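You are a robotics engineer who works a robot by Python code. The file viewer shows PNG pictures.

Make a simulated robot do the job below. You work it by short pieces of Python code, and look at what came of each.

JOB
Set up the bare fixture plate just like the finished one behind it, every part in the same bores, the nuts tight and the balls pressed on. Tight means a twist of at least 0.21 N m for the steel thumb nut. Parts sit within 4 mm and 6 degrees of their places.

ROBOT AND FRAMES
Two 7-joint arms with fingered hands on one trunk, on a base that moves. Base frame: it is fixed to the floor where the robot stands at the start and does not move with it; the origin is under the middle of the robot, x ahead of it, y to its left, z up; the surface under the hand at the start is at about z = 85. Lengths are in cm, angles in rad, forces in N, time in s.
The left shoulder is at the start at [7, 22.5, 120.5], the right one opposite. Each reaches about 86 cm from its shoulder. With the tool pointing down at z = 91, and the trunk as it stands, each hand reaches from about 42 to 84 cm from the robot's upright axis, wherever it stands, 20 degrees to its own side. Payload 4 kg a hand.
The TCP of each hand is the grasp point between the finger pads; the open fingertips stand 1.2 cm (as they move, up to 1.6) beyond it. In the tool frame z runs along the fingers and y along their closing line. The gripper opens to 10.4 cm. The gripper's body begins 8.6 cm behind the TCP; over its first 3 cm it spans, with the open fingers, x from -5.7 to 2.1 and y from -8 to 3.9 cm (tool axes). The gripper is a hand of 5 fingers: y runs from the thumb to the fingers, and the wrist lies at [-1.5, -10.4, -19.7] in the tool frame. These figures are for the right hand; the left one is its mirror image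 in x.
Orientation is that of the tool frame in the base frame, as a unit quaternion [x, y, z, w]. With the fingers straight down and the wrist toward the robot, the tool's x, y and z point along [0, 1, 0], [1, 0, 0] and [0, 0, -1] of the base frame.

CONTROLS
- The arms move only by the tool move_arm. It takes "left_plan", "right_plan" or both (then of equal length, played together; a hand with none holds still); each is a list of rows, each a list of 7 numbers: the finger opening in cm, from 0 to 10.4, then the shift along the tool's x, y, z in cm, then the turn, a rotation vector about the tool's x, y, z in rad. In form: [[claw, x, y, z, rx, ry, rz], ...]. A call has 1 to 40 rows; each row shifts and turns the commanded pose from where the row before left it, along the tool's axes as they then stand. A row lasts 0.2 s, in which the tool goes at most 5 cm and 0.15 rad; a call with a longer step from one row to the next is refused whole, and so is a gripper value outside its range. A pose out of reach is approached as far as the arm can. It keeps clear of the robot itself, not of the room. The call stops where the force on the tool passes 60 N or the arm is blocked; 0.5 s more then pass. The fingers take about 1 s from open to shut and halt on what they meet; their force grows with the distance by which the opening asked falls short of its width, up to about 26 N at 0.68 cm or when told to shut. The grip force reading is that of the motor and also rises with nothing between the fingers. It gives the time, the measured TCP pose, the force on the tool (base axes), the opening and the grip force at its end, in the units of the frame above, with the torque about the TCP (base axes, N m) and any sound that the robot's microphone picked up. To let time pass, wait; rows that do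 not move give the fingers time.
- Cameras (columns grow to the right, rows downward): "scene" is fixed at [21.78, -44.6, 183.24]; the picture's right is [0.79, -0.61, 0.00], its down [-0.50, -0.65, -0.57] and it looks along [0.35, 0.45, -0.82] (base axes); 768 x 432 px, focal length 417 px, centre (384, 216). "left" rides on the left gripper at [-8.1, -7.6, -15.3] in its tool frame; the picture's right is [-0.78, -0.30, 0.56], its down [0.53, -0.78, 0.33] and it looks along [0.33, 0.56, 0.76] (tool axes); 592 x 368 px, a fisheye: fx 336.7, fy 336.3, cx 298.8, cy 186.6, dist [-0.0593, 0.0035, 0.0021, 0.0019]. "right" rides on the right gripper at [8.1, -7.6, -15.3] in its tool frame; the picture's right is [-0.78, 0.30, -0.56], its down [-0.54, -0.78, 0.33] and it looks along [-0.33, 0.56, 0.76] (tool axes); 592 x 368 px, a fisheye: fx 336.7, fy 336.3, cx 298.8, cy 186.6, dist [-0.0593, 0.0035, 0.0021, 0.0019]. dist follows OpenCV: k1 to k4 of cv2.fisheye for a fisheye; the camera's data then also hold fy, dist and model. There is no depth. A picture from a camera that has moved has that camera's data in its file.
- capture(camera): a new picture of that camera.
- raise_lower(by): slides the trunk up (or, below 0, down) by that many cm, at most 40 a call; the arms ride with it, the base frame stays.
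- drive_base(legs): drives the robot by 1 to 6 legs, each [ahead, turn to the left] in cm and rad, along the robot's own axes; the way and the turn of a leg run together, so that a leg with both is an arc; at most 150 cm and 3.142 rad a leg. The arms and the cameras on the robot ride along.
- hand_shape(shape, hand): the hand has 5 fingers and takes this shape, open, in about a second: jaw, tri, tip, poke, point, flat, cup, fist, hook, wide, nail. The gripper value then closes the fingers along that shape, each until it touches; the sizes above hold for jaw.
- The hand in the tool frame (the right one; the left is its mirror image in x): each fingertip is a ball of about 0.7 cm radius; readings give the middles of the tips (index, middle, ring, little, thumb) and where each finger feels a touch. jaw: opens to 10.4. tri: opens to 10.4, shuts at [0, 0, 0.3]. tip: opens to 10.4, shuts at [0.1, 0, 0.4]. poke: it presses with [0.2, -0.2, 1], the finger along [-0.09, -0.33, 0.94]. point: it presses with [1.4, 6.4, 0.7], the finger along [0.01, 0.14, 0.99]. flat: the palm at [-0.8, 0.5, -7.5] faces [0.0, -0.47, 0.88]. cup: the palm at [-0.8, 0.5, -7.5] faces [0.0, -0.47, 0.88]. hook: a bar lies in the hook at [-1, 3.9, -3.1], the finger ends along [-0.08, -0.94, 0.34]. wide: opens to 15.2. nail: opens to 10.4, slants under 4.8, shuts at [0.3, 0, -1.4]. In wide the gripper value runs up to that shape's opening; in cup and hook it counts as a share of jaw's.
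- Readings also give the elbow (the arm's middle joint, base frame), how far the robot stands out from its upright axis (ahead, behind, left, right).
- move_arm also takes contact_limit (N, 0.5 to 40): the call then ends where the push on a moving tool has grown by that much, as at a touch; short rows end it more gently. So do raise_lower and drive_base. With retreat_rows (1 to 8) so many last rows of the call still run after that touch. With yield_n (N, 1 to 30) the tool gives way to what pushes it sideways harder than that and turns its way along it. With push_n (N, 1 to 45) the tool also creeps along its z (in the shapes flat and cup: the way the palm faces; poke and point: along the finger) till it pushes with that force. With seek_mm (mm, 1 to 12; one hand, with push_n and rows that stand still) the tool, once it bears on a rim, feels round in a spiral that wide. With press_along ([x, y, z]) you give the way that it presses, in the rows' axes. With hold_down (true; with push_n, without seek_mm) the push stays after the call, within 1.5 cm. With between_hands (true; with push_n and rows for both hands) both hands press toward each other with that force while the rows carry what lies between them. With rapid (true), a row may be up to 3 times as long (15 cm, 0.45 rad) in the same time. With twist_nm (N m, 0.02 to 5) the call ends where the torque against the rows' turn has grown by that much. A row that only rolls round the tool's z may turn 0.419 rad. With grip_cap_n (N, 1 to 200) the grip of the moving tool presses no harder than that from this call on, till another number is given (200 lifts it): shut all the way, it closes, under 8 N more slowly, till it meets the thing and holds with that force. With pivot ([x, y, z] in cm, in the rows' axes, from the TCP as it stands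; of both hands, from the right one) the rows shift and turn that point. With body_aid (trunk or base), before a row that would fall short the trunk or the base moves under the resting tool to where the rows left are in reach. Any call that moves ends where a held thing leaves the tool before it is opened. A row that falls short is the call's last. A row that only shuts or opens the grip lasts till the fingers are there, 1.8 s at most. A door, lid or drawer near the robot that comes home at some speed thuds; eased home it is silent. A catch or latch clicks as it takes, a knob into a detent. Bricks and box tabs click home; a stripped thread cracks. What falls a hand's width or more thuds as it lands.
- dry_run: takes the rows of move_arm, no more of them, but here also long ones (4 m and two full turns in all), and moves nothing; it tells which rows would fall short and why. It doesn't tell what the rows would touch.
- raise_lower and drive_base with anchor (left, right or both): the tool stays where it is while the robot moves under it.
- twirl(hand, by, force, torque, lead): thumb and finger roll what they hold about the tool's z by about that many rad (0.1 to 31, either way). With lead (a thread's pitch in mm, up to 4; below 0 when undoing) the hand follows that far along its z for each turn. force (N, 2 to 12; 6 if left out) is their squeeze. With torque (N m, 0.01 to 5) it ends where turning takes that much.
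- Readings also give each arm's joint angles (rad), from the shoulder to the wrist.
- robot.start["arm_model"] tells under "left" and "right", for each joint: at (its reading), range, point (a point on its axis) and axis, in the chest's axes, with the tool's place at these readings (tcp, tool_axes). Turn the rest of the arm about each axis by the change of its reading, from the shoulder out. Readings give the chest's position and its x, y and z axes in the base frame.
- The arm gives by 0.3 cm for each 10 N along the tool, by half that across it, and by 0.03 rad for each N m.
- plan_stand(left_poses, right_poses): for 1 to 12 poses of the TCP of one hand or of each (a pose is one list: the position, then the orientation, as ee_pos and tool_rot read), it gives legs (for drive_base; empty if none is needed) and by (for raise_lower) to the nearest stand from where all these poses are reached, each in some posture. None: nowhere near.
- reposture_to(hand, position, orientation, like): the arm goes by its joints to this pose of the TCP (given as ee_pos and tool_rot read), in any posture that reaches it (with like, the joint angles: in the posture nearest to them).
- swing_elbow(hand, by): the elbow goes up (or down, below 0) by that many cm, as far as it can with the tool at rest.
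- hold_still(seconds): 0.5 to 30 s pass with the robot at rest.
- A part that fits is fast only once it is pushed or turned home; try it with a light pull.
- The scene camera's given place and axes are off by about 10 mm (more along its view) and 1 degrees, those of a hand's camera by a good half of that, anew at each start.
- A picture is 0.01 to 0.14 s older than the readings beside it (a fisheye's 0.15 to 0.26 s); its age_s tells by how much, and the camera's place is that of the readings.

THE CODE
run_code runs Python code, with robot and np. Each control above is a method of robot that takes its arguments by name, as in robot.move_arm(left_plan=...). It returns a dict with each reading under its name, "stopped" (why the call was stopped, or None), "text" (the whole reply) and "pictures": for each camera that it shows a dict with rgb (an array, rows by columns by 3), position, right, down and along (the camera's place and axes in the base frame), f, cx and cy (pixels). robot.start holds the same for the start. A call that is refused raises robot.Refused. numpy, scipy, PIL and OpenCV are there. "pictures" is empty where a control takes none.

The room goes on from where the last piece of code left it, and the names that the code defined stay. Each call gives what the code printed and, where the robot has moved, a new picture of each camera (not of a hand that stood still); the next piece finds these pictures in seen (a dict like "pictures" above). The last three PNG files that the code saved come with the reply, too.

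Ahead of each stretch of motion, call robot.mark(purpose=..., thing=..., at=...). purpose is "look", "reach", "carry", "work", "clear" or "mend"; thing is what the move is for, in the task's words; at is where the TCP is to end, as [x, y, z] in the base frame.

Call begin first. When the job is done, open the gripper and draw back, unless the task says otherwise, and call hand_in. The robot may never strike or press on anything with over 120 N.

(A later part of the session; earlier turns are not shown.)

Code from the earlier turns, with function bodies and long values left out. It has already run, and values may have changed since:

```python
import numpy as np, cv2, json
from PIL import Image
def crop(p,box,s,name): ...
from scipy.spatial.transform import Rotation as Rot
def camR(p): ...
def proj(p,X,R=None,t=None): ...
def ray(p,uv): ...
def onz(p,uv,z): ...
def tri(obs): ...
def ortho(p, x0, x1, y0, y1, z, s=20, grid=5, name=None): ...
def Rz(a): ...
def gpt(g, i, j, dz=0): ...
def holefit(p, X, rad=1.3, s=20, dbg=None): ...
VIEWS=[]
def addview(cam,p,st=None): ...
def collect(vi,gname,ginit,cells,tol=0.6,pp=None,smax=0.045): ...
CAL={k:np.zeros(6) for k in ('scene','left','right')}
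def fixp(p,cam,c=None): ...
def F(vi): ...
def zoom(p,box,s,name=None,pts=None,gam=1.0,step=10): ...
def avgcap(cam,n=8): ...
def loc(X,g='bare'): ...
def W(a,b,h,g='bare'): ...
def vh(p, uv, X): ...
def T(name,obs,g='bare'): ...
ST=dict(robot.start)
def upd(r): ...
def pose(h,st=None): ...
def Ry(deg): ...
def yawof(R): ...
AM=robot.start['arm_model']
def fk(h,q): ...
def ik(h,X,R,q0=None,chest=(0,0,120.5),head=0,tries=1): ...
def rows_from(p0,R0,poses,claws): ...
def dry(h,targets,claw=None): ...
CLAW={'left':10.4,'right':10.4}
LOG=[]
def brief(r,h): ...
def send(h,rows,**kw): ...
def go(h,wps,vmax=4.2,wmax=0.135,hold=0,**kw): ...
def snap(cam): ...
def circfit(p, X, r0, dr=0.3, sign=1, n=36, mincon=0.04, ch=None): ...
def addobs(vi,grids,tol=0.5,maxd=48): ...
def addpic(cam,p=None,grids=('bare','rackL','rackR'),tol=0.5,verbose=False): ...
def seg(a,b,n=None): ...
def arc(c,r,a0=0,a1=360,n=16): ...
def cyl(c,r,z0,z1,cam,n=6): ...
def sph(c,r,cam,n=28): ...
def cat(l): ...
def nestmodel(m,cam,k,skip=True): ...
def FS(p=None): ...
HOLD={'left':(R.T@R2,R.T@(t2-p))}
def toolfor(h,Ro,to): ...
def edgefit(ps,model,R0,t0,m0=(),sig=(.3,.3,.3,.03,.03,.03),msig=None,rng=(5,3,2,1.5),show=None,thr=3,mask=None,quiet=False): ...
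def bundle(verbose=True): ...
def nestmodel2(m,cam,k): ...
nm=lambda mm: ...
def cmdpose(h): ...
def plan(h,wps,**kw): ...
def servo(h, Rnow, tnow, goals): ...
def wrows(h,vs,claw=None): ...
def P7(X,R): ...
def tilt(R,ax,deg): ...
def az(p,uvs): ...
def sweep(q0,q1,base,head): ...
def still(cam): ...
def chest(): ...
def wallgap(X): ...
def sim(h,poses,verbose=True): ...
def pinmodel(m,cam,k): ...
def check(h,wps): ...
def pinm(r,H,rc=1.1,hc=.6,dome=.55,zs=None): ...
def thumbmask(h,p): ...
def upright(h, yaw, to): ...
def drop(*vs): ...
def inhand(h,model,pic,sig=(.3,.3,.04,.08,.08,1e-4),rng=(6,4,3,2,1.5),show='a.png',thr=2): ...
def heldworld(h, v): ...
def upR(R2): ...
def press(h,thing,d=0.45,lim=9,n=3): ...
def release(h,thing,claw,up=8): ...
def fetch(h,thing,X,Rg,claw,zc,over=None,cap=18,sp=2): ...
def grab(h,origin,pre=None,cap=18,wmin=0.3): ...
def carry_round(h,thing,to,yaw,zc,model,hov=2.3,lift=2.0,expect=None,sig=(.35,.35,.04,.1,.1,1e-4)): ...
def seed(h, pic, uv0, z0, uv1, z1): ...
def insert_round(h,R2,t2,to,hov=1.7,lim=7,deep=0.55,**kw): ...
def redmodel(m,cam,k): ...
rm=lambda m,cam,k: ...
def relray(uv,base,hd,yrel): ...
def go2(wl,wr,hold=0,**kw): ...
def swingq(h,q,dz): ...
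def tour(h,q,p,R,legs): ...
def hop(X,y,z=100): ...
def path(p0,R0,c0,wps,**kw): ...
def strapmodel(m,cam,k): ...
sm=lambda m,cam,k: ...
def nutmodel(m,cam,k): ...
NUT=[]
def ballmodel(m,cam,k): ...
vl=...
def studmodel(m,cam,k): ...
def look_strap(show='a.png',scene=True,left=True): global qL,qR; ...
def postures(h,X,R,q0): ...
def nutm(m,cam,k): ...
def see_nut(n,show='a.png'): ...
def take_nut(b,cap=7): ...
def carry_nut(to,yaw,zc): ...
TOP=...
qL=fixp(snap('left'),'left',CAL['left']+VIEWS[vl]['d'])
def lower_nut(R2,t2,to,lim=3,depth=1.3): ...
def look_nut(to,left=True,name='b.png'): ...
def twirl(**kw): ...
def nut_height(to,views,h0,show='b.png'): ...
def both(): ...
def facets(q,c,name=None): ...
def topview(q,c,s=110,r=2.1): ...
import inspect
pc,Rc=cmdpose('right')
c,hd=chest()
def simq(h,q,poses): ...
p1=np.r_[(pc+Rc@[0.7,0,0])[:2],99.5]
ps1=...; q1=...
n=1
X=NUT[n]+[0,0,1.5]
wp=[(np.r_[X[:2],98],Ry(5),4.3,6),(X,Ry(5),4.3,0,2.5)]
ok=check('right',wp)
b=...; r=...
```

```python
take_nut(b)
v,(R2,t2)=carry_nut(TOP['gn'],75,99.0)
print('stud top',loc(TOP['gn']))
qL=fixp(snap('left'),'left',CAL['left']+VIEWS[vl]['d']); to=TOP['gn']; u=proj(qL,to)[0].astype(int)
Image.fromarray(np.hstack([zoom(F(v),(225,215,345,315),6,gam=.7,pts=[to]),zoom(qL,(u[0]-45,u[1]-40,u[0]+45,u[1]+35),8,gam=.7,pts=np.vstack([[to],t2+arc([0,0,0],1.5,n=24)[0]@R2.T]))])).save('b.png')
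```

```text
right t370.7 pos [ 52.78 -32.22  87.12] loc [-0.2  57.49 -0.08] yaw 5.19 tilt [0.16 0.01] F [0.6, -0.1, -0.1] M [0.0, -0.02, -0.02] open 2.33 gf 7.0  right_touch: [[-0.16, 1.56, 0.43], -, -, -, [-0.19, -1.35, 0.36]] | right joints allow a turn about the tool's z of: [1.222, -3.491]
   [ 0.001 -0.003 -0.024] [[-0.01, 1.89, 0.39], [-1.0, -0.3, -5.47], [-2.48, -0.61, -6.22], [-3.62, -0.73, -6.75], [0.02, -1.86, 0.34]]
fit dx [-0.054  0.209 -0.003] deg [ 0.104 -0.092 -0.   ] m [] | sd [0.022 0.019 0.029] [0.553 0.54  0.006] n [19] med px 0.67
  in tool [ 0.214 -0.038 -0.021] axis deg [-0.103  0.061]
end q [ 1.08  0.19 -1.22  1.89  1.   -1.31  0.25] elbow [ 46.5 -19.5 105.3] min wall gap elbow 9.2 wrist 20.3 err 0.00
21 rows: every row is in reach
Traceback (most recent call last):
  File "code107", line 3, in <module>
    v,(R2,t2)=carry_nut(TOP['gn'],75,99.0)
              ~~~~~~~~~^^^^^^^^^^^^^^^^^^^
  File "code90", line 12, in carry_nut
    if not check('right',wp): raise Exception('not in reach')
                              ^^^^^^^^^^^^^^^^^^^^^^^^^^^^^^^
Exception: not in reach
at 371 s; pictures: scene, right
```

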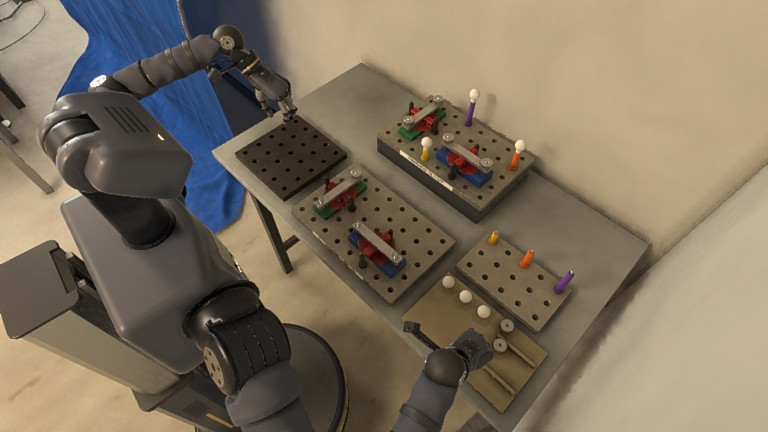

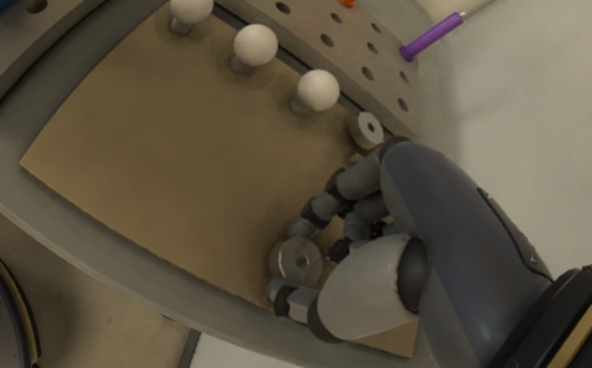

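```python
print(ST['right_elbow'],ST['right_joint angles'])
def carry_nut(to,yaw,zc,mid=None,go_=True):
    pT,RT=upright('right',yaw,to+[0,0,2.15]); pc,Rc=cmdpose('right')
    if mid is None: wp=[(pc+[0,0,1.2],Rc,0,0,0.9),(np.r_[pc[:2],zc],Rc,0,5)]
    else: wp=[(pc+[0,0,1.2],Rc,0,0,0.9),(pc+[0,0,mid[2]],Rc,0,2),(np.r_[mid[0],zc],Ry(mid[1]),0,5)]
    wp+=[(np.r_[pT[:2],zc],RT,0,2),(pT,RT,0,0,1.5)]
    ok=check('right',wp)
    if not go_: return ok
    if not ok: raise Exception('not in reach')
    robot.mark(purpose='carry',thing='thumb nut',at=(to+[0,0,1.4]).tolist())
    r=go('right',wp,hold=1); print(ST['right_elbow'])
    pic=snap('right'); v=addpic('right',pic); inhand('right',nutm,pic,sig=(.2,.2,.04,.04,.04,1e-4),rng=(4,3,2,1.5)); return v,heldworld('right',v)
for mid in (([54,-14],10,3),([56,-12],15,3),([57,-12],5,2.5),([56,-12],30,3)):
    print(mid,carry_nut(TOP['gn'],75,99.0,mid=mid,go_=False))
```

```text
[13.26, -44.64, 104.14] [-0.419, 1.025, 0.284, 2.15, 0.852, -1.07, 0.335]
end q [ 0.89  0.11 -1.03  1.89  0.88 -1.48  0.12] elbow [ 43.6 -16.9 100.3] min wall gap elbow 12.0 wrist 20.3 err 0.00
20 rows: every row is in reach
([54, -14], 10, 3) True
end q [ 0.89  0.1  -1.03  1.89  0.88 -1.48  0.12] elbow [ 43.5 -16.9 100.3] min wall gap elbow 12.1 wrist 20.3 err 0.00
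19 rows: every row is in reach
([56, -12], 15, 3) True
end q [ 0.88  0.1  -1.02  1.89  0.87 -1.49  0.11] elbow [ 43.4 -16.8 100.1] min wall gap elbow 12.5 wrist 20.3 err 0.00
21 rows: every row is in reach
([57, -12], 5, 2.5) True
end q [ 0.89  0.11 -1.03  1.89  0.88 -1.48  0.12] elbow [ 43.6 -16.9 100.4] min wall gap elbow 11.6 wrist 20.3 err 0.00
19 rows: every row is in reach
([56, -12], 30, 3) True
at 371 s; pictures: scene
```

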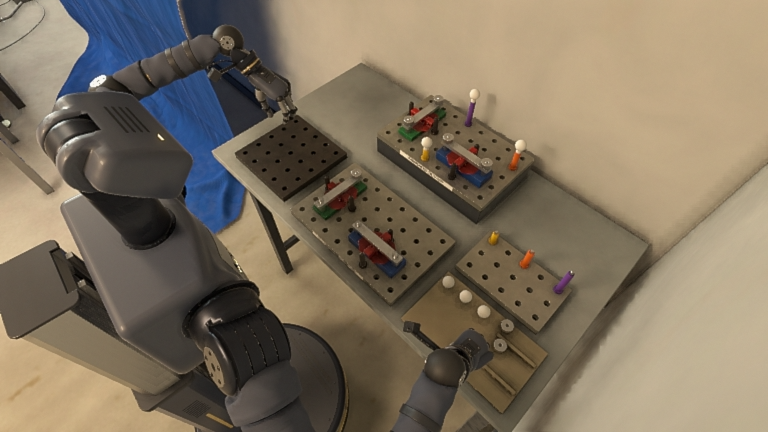

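```python
v,(R2,t2)=carry_nut(TOP['gn'],75,99.0,mid=([54,-14],10,3))
print('stud top',loc(TOP['gn']))
def nutpic(v,R2,t2,to,left=True,name='b.png'):
    ims=[zoom(F(v),(225,215,345,315),6,gam=.7,pts=[to])]
    if left:
        qL=fixp(snap('left'),'left',CAL['left']+VIEWS[vl]['d']); u=proj(qL,to)[0].astype(int)
        ims.append(zoom(qL,(u[0]-45,u[1]-40,u[0]+45,u[1]+35),8,gam=.7,pts=np.vstack([[to],t2+arc([0,0,0],1.5,n=24)[0]@R2.T])))
    Image.fromarray(np.hstack(ims)).save(name)
nutpic(v,R2,t2,TOP['gn'])
```

```text
end q [ 0.89  0.11 -1.03  1.89  0.88 -1.48  0.12] elbow [ 43.6 -16.9 100.3] min wall gap elbow 12.0 wrist 20.3 err 0.00
20 rows: every row is in reach
right t375.2 pos [49.88 20.16 95.87] loc [3.69 5.18 8.67] yaw 75.30 tilt [0.26 0.2 ] F [-0.6, -0.5, -0.8] M [-0.02, 0.01, -0.02] open 2.48 gf 7.1  right_touch: [[-0.1, 1.46, 0.36], -, -, -, [-0.2, -1.37, 0.25]] | right joints allow a turn about the tool's z of: [2.443, -2.443]
[44.07, -17.39, 101.15]
view 44 {'bare': 5, 'rackL': 11, 'rackR': 0}
d [-0.055  0.143  0.025 -0.001 -0.001 -0.001]
fit dx [-0.046  0.133 -0.007] deg [ 0.636 -0.663 -0.   ] m [] | sd [0.024 0.021 0.039] [1.166 1.043 0.006] n [25] med px 0.45
  in tool [ 0.35  -0.072 -0.014] axis deg [-0.676 -0.657]
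  held at [3.325 5.258 8.573] lean deg [0.121 0.934]  shift by view [ 0.008 -0.144 -0.107]
stud top [3.334 5.055 6.495]
at 375 s; pictures: scene, right, a.png, b.png
```

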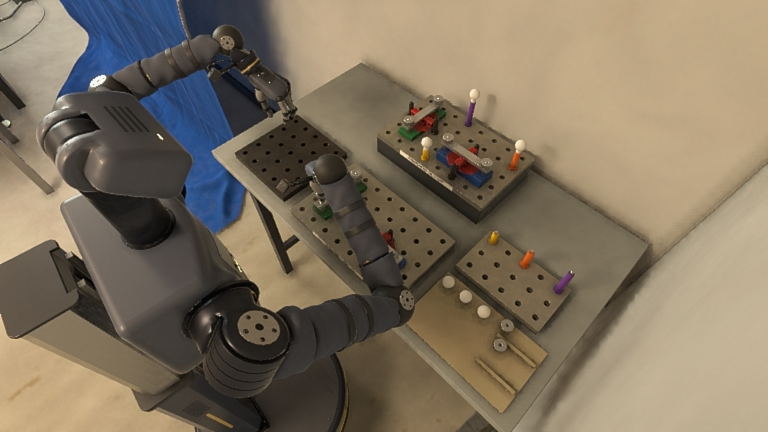

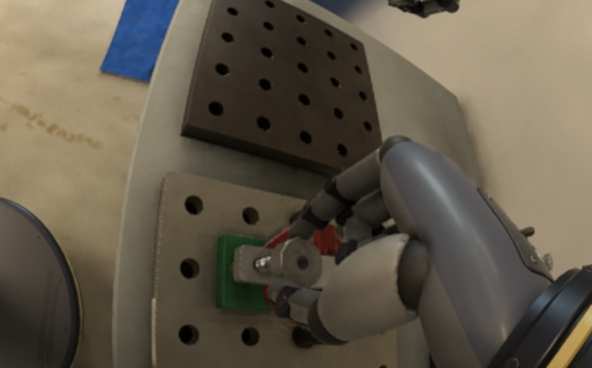

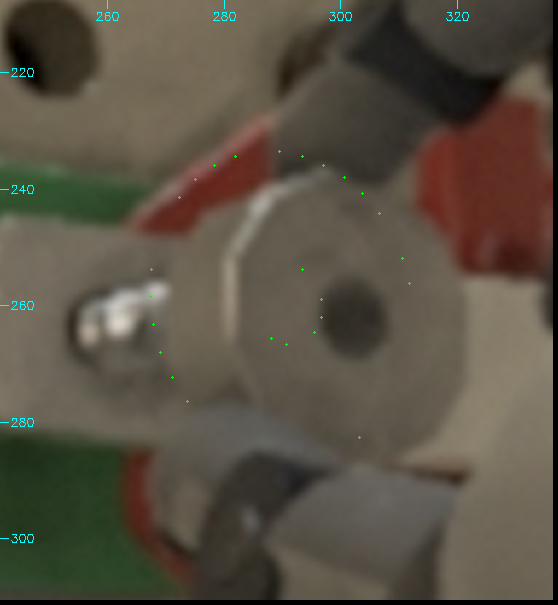

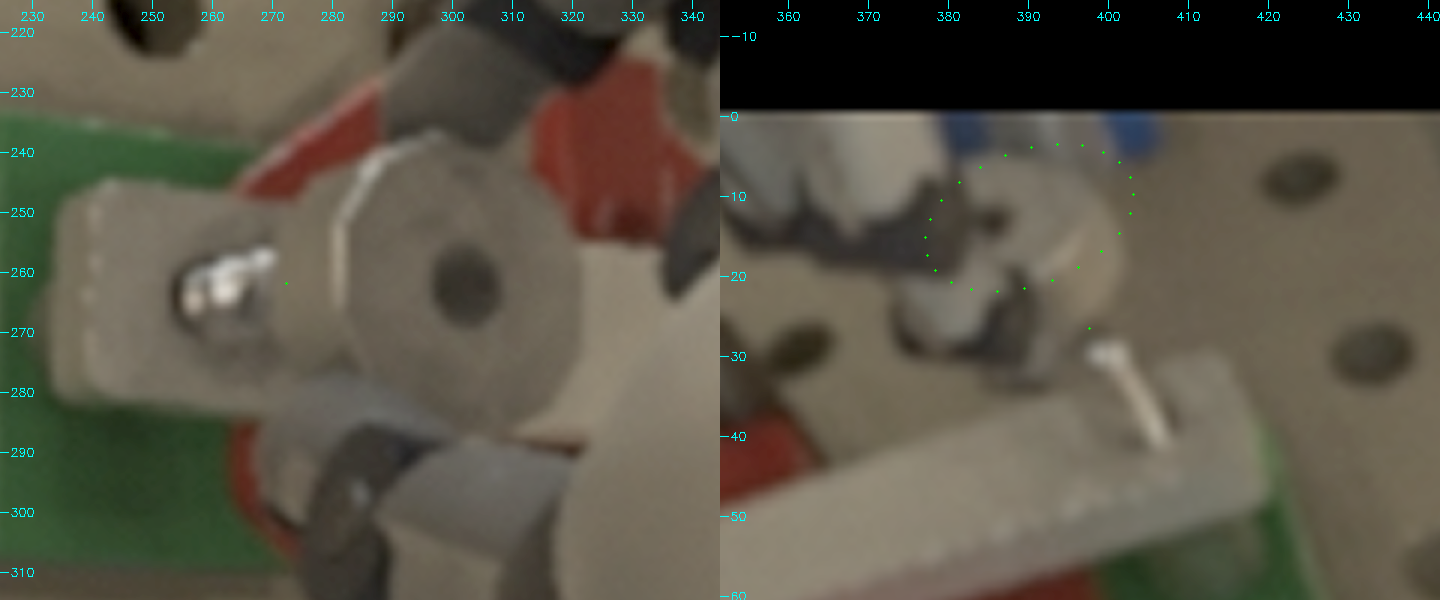

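```python
def seed_nut(pic,uv,zt=-0.05):
    p,R=pose('right'); q=fixp(pic,'right'); c=R.T@(q['position']-p); d0=R.T@ray(q,uv)[0]
    A=c+d0*(zt-c[2])/d0[2]; HOLD['right']=(np.diag([1.,-1,-1]),A); print('seed',A)
pic=snap('right'); seed_nut(pic,[302.3,262])
inhand('right',nutm,pic,sig=(.1,.1,.1,.04,.04,1e-4),rng=(2,1.5,1.2))
R2,t2=heldworld('right',v)
nutpic(v,R2,t2,TOP['gn'])
```

```text
seed [-0.372  0.135 -0.05 ]
fit dx [0.023 0.015 0.009] deg [ 0.624 -2.075  0.   ] m [] | sd [0.038 0.034 0.068] [0.896 0.751 0.006] n [37] med px 0.21
  in tool [-0.349  0.12  -0.059] axis deg [-2.074  0.624]
  held at [4.044 5.344 8.621] lean deg [1.898 0.273]  shift by view [ 0.009 -0.144 -0.107]
at 375 s; pictures: a.png, b.png
```

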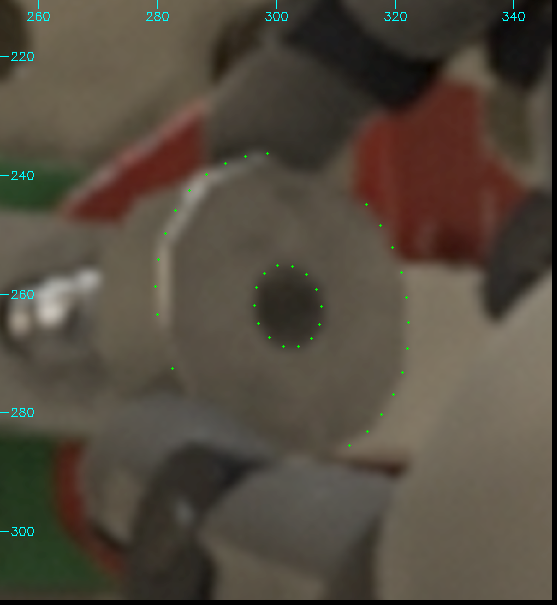

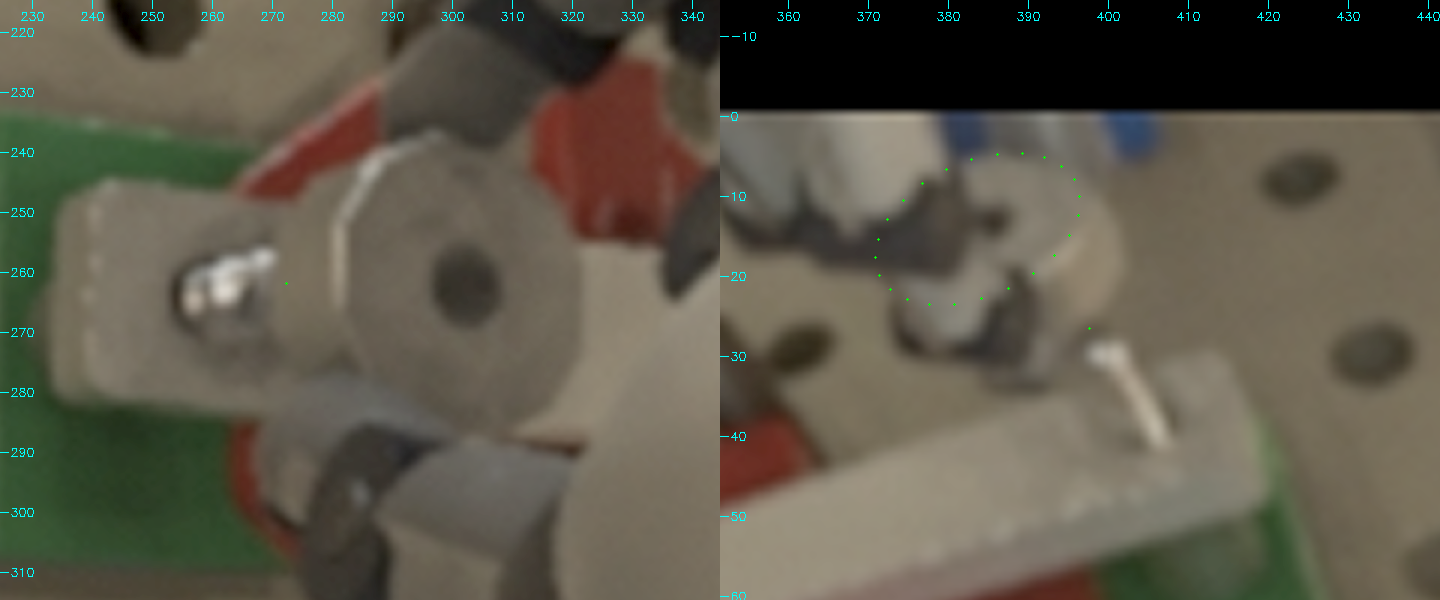

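```python
r=lower_nut(R2,t2,TOP['gn'],lim=3,depth=1.45)
R2,t2=look_nut(TOP['gn'])
```

```text
right t377.0 pos [48.89 20.48 95.28] loc [2.75 4.73 8.08] yaw 75.18 tilt [-0.13 -0.1 ] F [-3.0, 1.7, 0.1] M [0.01, 0.0, -0.03] open 2.15 gf 6.9 STOPPED: stopped in row 7 (right hand): the force on the tool changed by as much as was asked; the commanded pose now lies on the row's line, as far along as the tool got right_touch: [[-0.24, 1.07, 0.41], -, -, -, [-0.31, -1.05, 0.28]] | right joints allow a turn about the tool's z of: [1.047, -2.443] | stopped in row 7 (right hand): the force on the tool changed by as much as was asked; the commanded pose now lies on the row's line, as far along as the tool got
nut top over stud top 1.64
view 45 {'bare': 5, 'rackL': 12, 'rackR': 0}
d [ 0.004  0.041  0.252 -0.001 -0.     0.   ]
fit dx [ 0.07   0.164 -0.001] deg [ 0.661  3.95  -0.   ] m [] | sd [0.025 0.024 0.038] [1.483 1.131 0.006] n [24] med px 0.47
  in tool [-0.279 -0.045 -0.062] axis deg [1.875 1.284]
  held at [3.131 4.839 7.93 ] lean deg [-1.091 -2.018]  shift by view [ 0.135  0.057 -0.209]
at 377 s; pictures: scene, right, b.png
```

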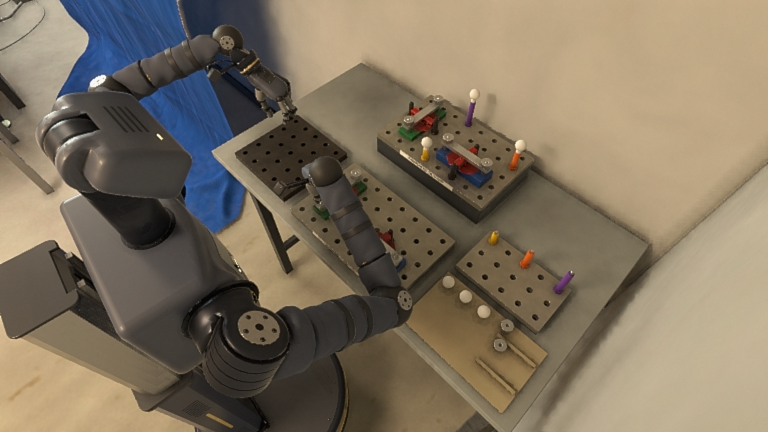

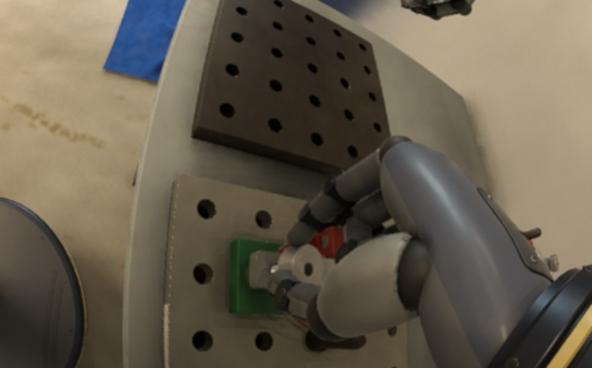

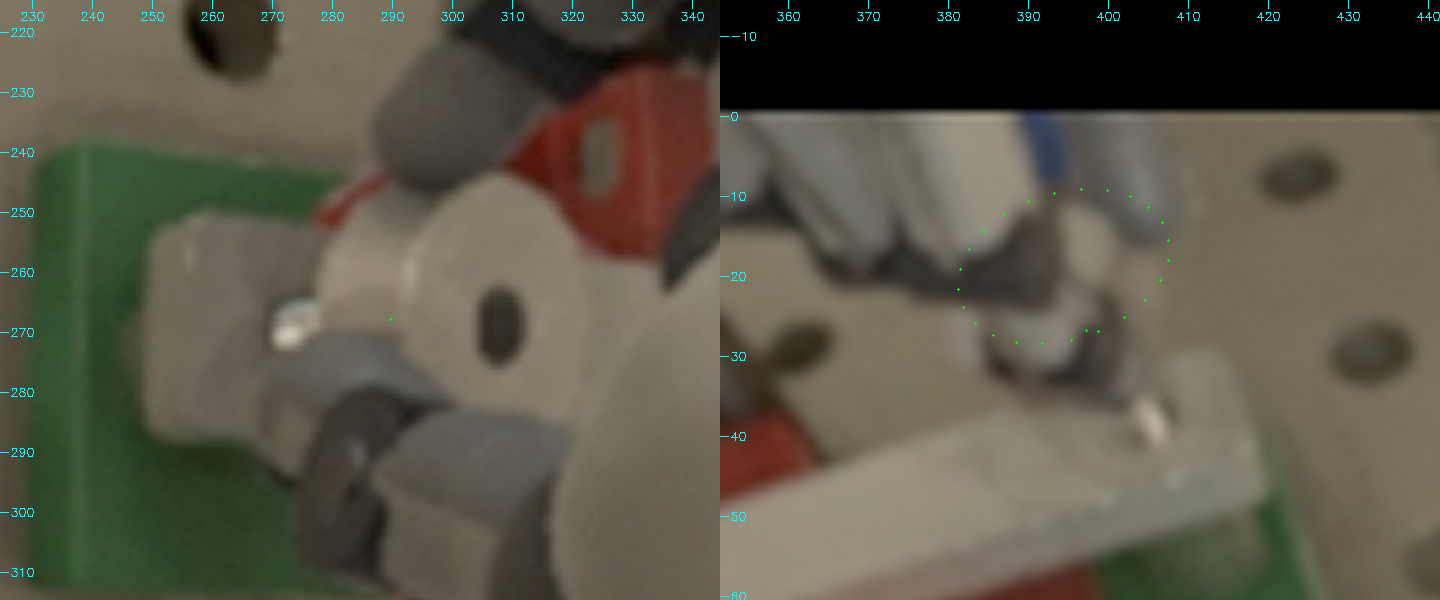

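```python
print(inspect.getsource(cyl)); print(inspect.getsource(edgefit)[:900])
pic=snap('right'); q=fixp(pic,'right'); p,R=pose('right')
print(ST['right_fingertips'])
def nutm2(m,cam,k):
    d=np.degrees(np.arctan2(cam[1],cam[0]))
    return cat([arc([0,0,0],1.5,n=36),arc([0,0,0],.4,n=14),arc([0,0,-1.6],1.5,d-60,d+60,12)])
seed_nut(pic,[308,269],zt=0.2)
HOLD['right']=(Rot.from_rotvec(np.radians([-8,18,0])).as_matrix()@HOLD['right'][0],HOLD['right'][1])
inhand('right',nutm2,pic,sig=(.3,.3,.3,.2,.2,1e-4),rng=(4,3,2,1.5,1.2))
R2,t2=heldworld('right',45)
print('bottom centre',loc(t2-1.6*R2[:,2]),'stud top',loc(TOP['gn']))
nutpic(45,R2,t2,TOP['gn'])
Image.fromarray(zoom(FS(),(305,180,345,225),14,gam=.8)).save('c.png')
```

```text
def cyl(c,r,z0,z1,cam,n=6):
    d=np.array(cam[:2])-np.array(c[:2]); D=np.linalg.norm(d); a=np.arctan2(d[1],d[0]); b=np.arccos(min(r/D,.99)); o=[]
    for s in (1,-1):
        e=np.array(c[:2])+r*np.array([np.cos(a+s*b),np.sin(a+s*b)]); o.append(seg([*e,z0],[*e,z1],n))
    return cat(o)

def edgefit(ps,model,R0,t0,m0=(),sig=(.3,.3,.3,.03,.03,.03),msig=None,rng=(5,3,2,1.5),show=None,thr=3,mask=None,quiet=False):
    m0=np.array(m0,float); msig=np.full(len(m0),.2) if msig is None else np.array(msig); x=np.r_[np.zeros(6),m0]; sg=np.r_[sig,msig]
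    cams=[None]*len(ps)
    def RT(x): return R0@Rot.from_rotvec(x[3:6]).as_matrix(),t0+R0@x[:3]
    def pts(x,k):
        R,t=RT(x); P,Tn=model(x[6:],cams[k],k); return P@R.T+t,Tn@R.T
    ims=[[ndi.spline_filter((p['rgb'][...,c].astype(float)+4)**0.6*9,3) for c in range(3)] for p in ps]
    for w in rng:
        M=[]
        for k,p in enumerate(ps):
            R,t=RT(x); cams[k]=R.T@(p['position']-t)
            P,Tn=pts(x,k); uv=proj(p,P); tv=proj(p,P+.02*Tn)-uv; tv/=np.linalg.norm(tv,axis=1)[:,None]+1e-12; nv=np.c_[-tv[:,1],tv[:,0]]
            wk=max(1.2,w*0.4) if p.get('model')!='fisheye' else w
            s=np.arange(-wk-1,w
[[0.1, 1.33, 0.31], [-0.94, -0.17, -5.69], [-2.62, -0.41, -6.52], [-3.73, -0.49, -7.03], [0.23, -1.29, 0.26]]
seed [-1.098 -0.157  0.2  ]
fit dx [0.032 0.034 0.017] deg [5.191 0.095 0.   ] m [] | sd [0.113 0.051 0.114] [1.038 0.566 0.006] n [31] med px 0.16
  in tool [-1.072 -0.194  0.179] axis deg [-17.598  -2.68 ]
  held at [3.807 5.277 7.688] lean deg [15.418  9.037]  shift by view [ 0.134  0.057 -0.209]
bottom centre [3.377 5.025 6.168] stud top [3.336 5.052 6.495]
at 377 s; pictures: a.png, b.png, c.png
```

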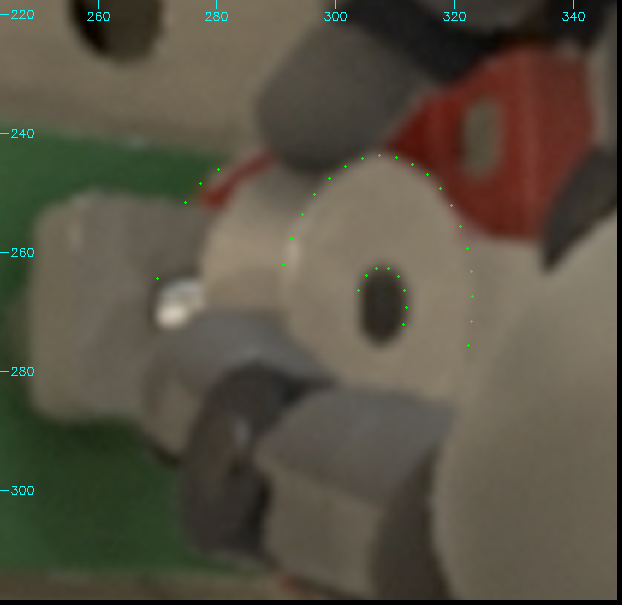

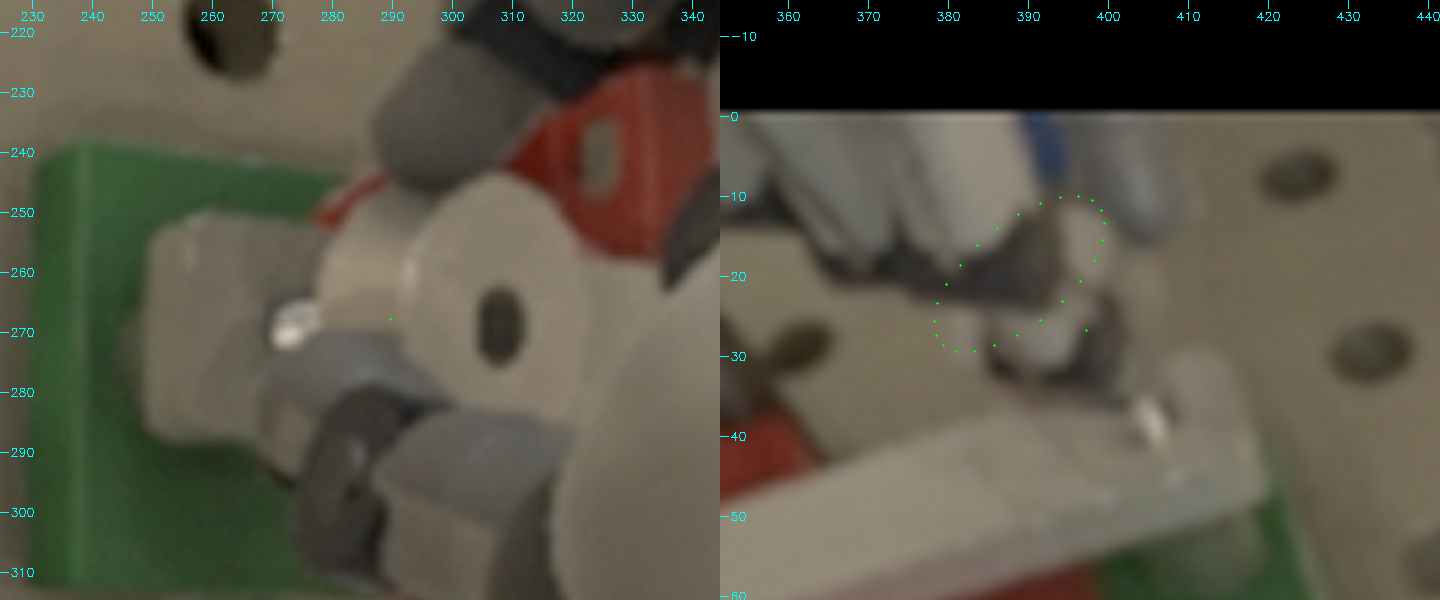

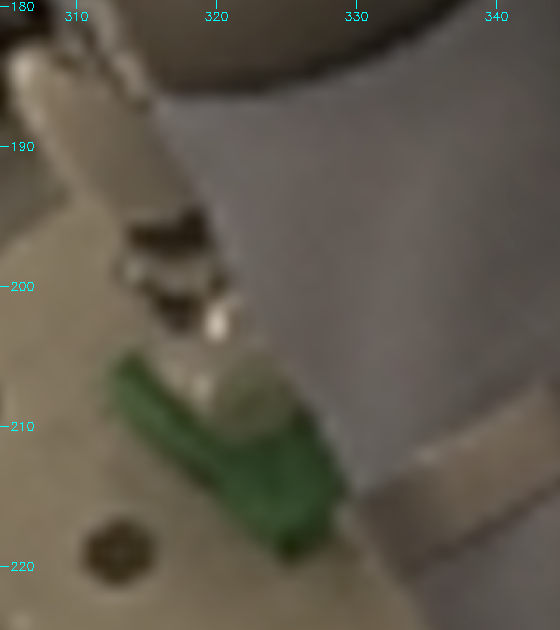

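```python
robot.mark(purpose='mend',thing='thumb nut',at=pose('right')[0].tolist())
r=send('right',[[4.0,0,0,0,0,0,0]]+[[4.0,0,0,0,0,0,0]]*2)
pic=snap('right'); v=addpic('right',pic)
nutpic(v,np.eye(3),TOP['gn']+[0,0,.25],TOP['gn'])
```

```text
right t378.5 pos [48.95 20.43 95.22] loc [2.8  4.79 8.02] yaw 75.18 tilt [-0.13 -0.1 ] F [-0.4, 0.2, 0.4] M [-0.03, -0.04, 0.01] open 4.07 gf 0.0  right joints allow a turn about the tool's z of: [1.047, -2.443]
view 46 {'bare': 5, 'rackL': 13, 'rackR': 0}
d [-0.056  0.051  0.027  0.001 -0.     0.   ]
at 379 s; pictures: scene, right, b.png
```

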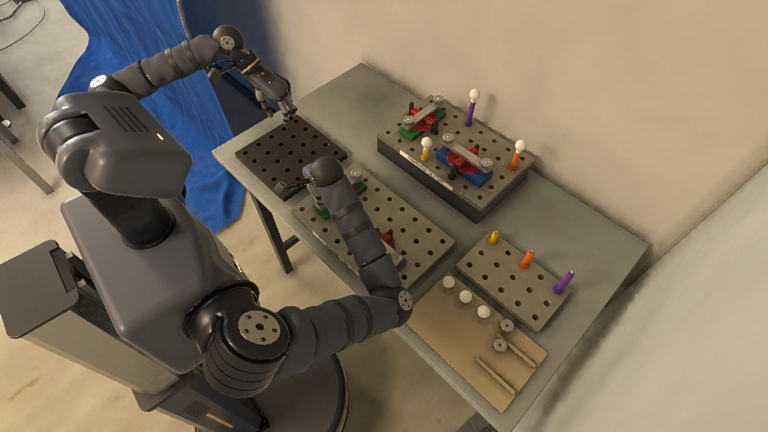

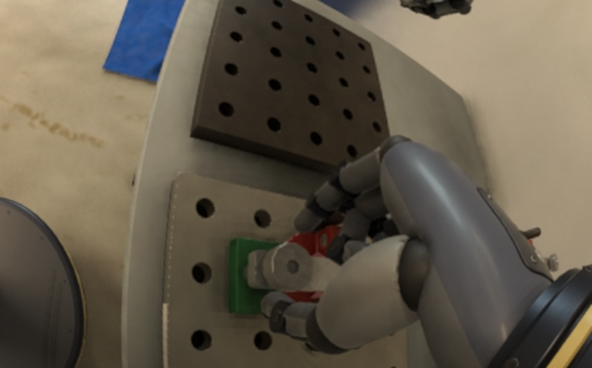

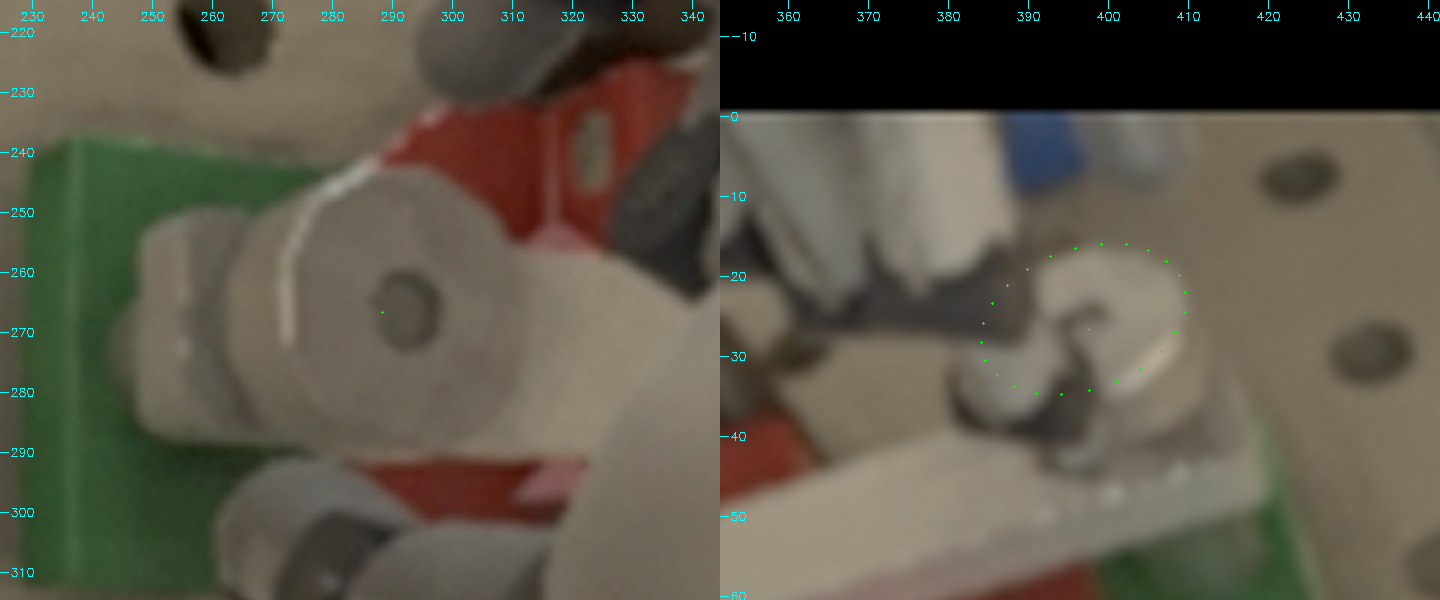

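```python
vs=[F(v),fixp(snap('left'),'left',CAL['left']+VIEWS[vl]['d'])]
t=nut_height(TOP['gn'],vs,6.75)
def tool_by_view(h,v):
    p,R=pose(h); q0=fixp(VIEWS[v]['p'],h); q1=F(v); Q=camR(q1)@camR(q0).T
    return q1['position']+Q@(p-q0['position']),Q@R
pv,Rv=tool_by_view('right',v); o=Rv.T@(t-pv); print('nut top in tool',o)
```

```text
fit dx [ 0.133  0.04  -0.004] deg [ 0.025  0.024 -0.   ] m [] | sd [0.01  0.008 0.015] [0.167 0.164 0.006] n [45, 38] med px 0.41
nut top [3.473 5.032 6.742]
nut top in tool [-0.737  0.059  1.205]
at 379 s; pictures: b.png
```

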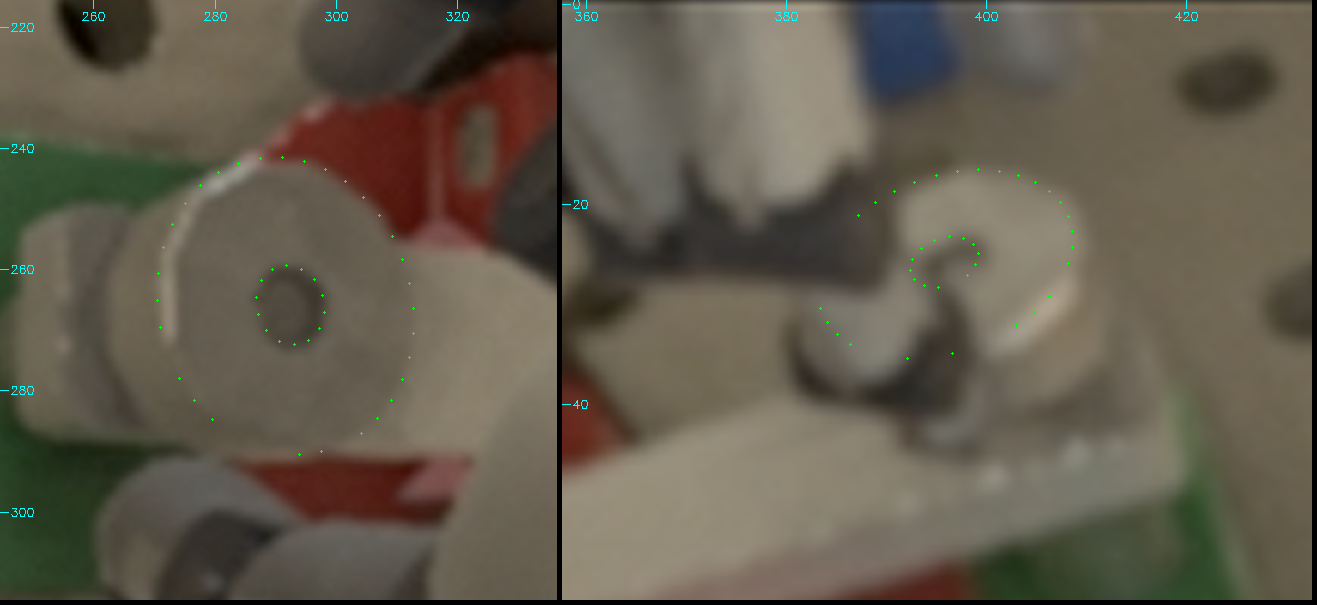

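```python
p,R=pose('right'); q=fixp(pic,'right'); tips=np.array(ST['right_fingertips']); print(tips)
P=np.vstack([sph(p+R@tips[k],0.7,q['position'])[0] for k in (0,4)]+[[p+R@tips[0],p+R@tips[4],p+R@[0,0,0.35]]])
zoom(q,(245,190,335,330),7,name='a.png',pts=P,gam=.6)
print(CAL['right'])
```

```text
[[-0.07  2.74  0.45]
 [-0.82 -0.35 -4.69]
 [-2.52 -0.71 -5.48]
 [-3.61 -0.75 -6.23]
 [-0.03 -2.78  0.35]]
[ 0.208 -0.608  0.204 -0.003  0.007  0.001]
at 379 s; pictures: a.png
```

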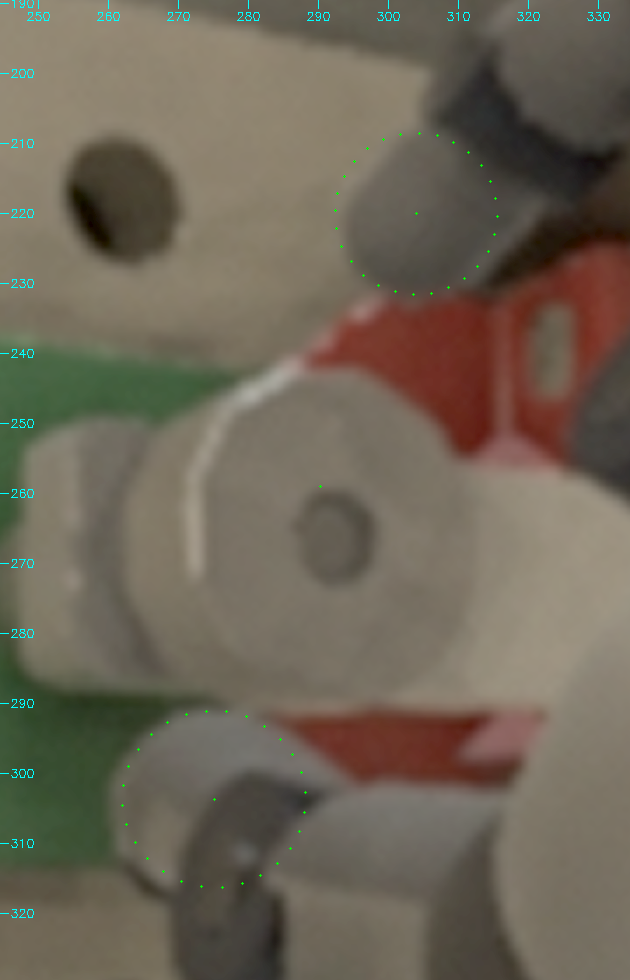

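```python
robot.mark(purpose='work',thing='thumb nut',at=(t+[0,0,-0.6]).tolist())
d=np.array([-0.70,0.06,1.205+0.1])
r=send('right',[[3.9,d[0]*.6,d[1]*.6,d[2]*.4,0,0,0],[3.6,d[0]*.4,d[1]*.4,d[2]*.6,0,0,0]])
def twirl(**kw):
    r=upd(robot.twirl(hand='right',**kw)); LOG.append(r); CLAW['right']=min(ST['right_opening'],10.4); brief(r,'right'); return r
r=twirl(by=19.5,force=6,lead=1.25,torque=0.25)
vs=both(); t=nut_height(TOP['gn'],vs,6.4); pv,Rv=tool_by_view('right',len(VIEWS)-1); print('in tool',Rv.T@(t-pv))
```

```text
right t379.4 pos [49.58 20.12 93.95] loc [3.39 5.18 6.75] yaw 75.18 tilt [-0.13 -0.1 ] F [-0.2, 0.4, -0.5] M [0.0, 0.0, 0.0] open 3.64 gf 0.1  right joints allow a turn about the tool's z of: [1.222, -2.443]
right t439.0 pos [49.59 20.16 93.45] loc [3.4  5.14 6.25] yaw 75.18 tilt [-0.13 -0.1 ] F [0.5, 0.7, 0.5] M [-0.03, -0.01, 0.01] open 3.52 gf 0.0  fingers rolled: 19.495 | strokes: 29
view 47 {'bare': 5, 'rackL': 9, 'rackR': 0}
d [-0.065 -0.006  0.152 -0.     0.001  0.002]
fit dx [ 0.168  0.061 -0.162] deg [ 0.045 -0.021 -0.   ] m [] | sd [0.013 0.009 0.019] [0.168 0.164 0.006] n [38, 29] med px 0.44
nut top [3.508 5.015 6.232]
in tool [-0.054  0.091 -0.136]
at 439 s; pictures: scene, right, b.png
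```

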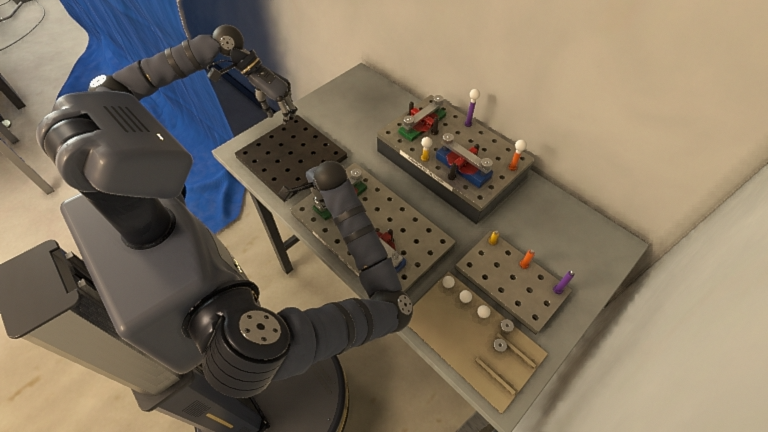

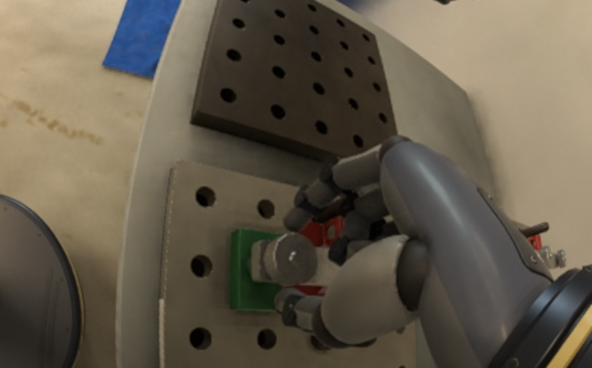

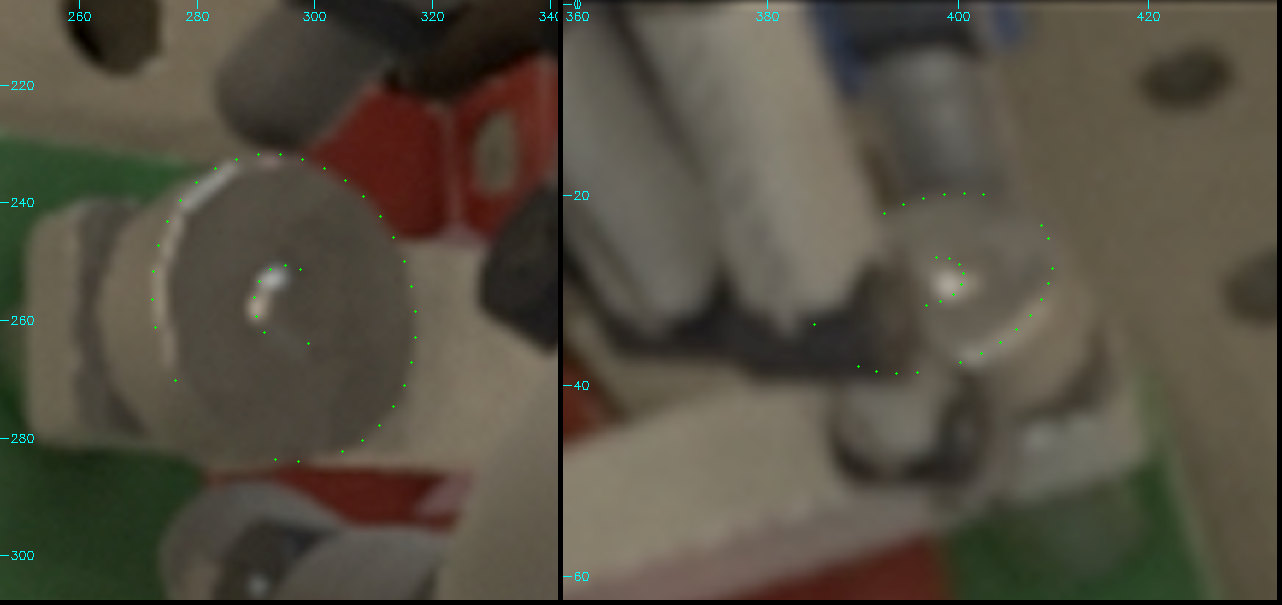

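```python
v0=len(VIEWS)-1; t0=t.copy()
r=twirl(by=7,force=10,lead=1.25,torque=0.25); print(r['text'])
vs=both(); t=nut_height(TOP['gn'],vs,6.2); v1=len(VIEWS)-1; pv,Rv=tool_by_view('right',v1); print('in tool',Rv.T@(t-pv))
Image.fromarray(np.hstack([topview(F(v0),t0),topview(F(v1),t)])).save('a.png')
```

```text
right t463.7 pos [49.7  20.23 93.35] loc [3.52 5.08 6.15] yaw 75.18 tilt [-0.13 -0.1 ] F [0.0, 1.0, -0.8] M [0.02, 0.01, -0.02] open 3.20 gf 0.1  fingers rolled: 6.964 | strokes: 11
clock: 463.7
left_ee_pos: [53.03, 44.92, 103.08]
left_tool_rot: [0.966, 0.259, -0.001, 0.0]
left_ft_force: [0.5, -0.2, -0.4]
left_mean force: [0.0, 0.03, 0.07]
left_moment: [0.03, -0.01, 0.02]
left_opening: 3.63
left_gripper_force: 0.1
left_shape: tri
left_fingertips: [[-0.93, 2.51, 0.38], [0.94, 2.62, 0.4], [2.63, -0.71, -5.55], [3.51, -0.81, -6.22], [0.07, -2.62, 0.23]]
left_joint angles: [0.541, 1.415, -0.354, 1.838, 1.929, -1.312, -0.759]
left_elbow: [19.5, 61.37, 116.07]
right_ee_pos: [49.7, 20.23, 93.35]
right_tool_rot: [0.129, 0.992, -0.001, -0.001]
right_ft_force: [0.0, 1.0, -0.8]
right_mean force: [-0.12, -0.49, -0.07]
right_moment: [0.02, 0.01, -0.02]
right_opening: 3.2
right_gripper_force: 0.1
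right_shape: tip
right_fingertips: [[0.53, 2.38, 0.39], [-0.82, -0.3, -5.08], [-2.55, -0.54, -5.83], [-3.69, -0.68, -6.45], [-0.55, -2.1, 0.22]]
right_joint angles: [0.881, 0.136, -1.091, 1.881, 0.871, -1.408, 0.124]
right_elbow: [43.45, -17.97, 100.06]
trunk travel left (down, up): [-69.7, 24.3]
robot x, y, heading: [9.8, 6.53, 0.031]
stands out: [51.2, 27.0, 61.7, 32.1]
chest position: [9.52, 6.33, 120.25]
chest axes: [[0.9995, 0.0308, -0.0002], [-0.0308, 0.9995, -0.0002], [0.0002, 0.0002, 1.0]]
fingers rolled: 6.964
strokes: 11
view 48 {'bare': 5, 'rackL': 10, 'rackR': 0}
d [ 0.037 -0.006  0.016  0.001  0.001  0.   ]
fit dx [ 0.156  0.055 -0.007] deg [ 0.022 -0.029  0.   ] m [] | sd [0.013 0.009 0.018] [0.168 0.163 0.006] n [41, 30] med px 0.42
nut top [3.497 5.016 6.186]
in tool [ 0.076 -0.001 -0.016]
at 464 s; pictures: scene, right, b.png, a.png
```

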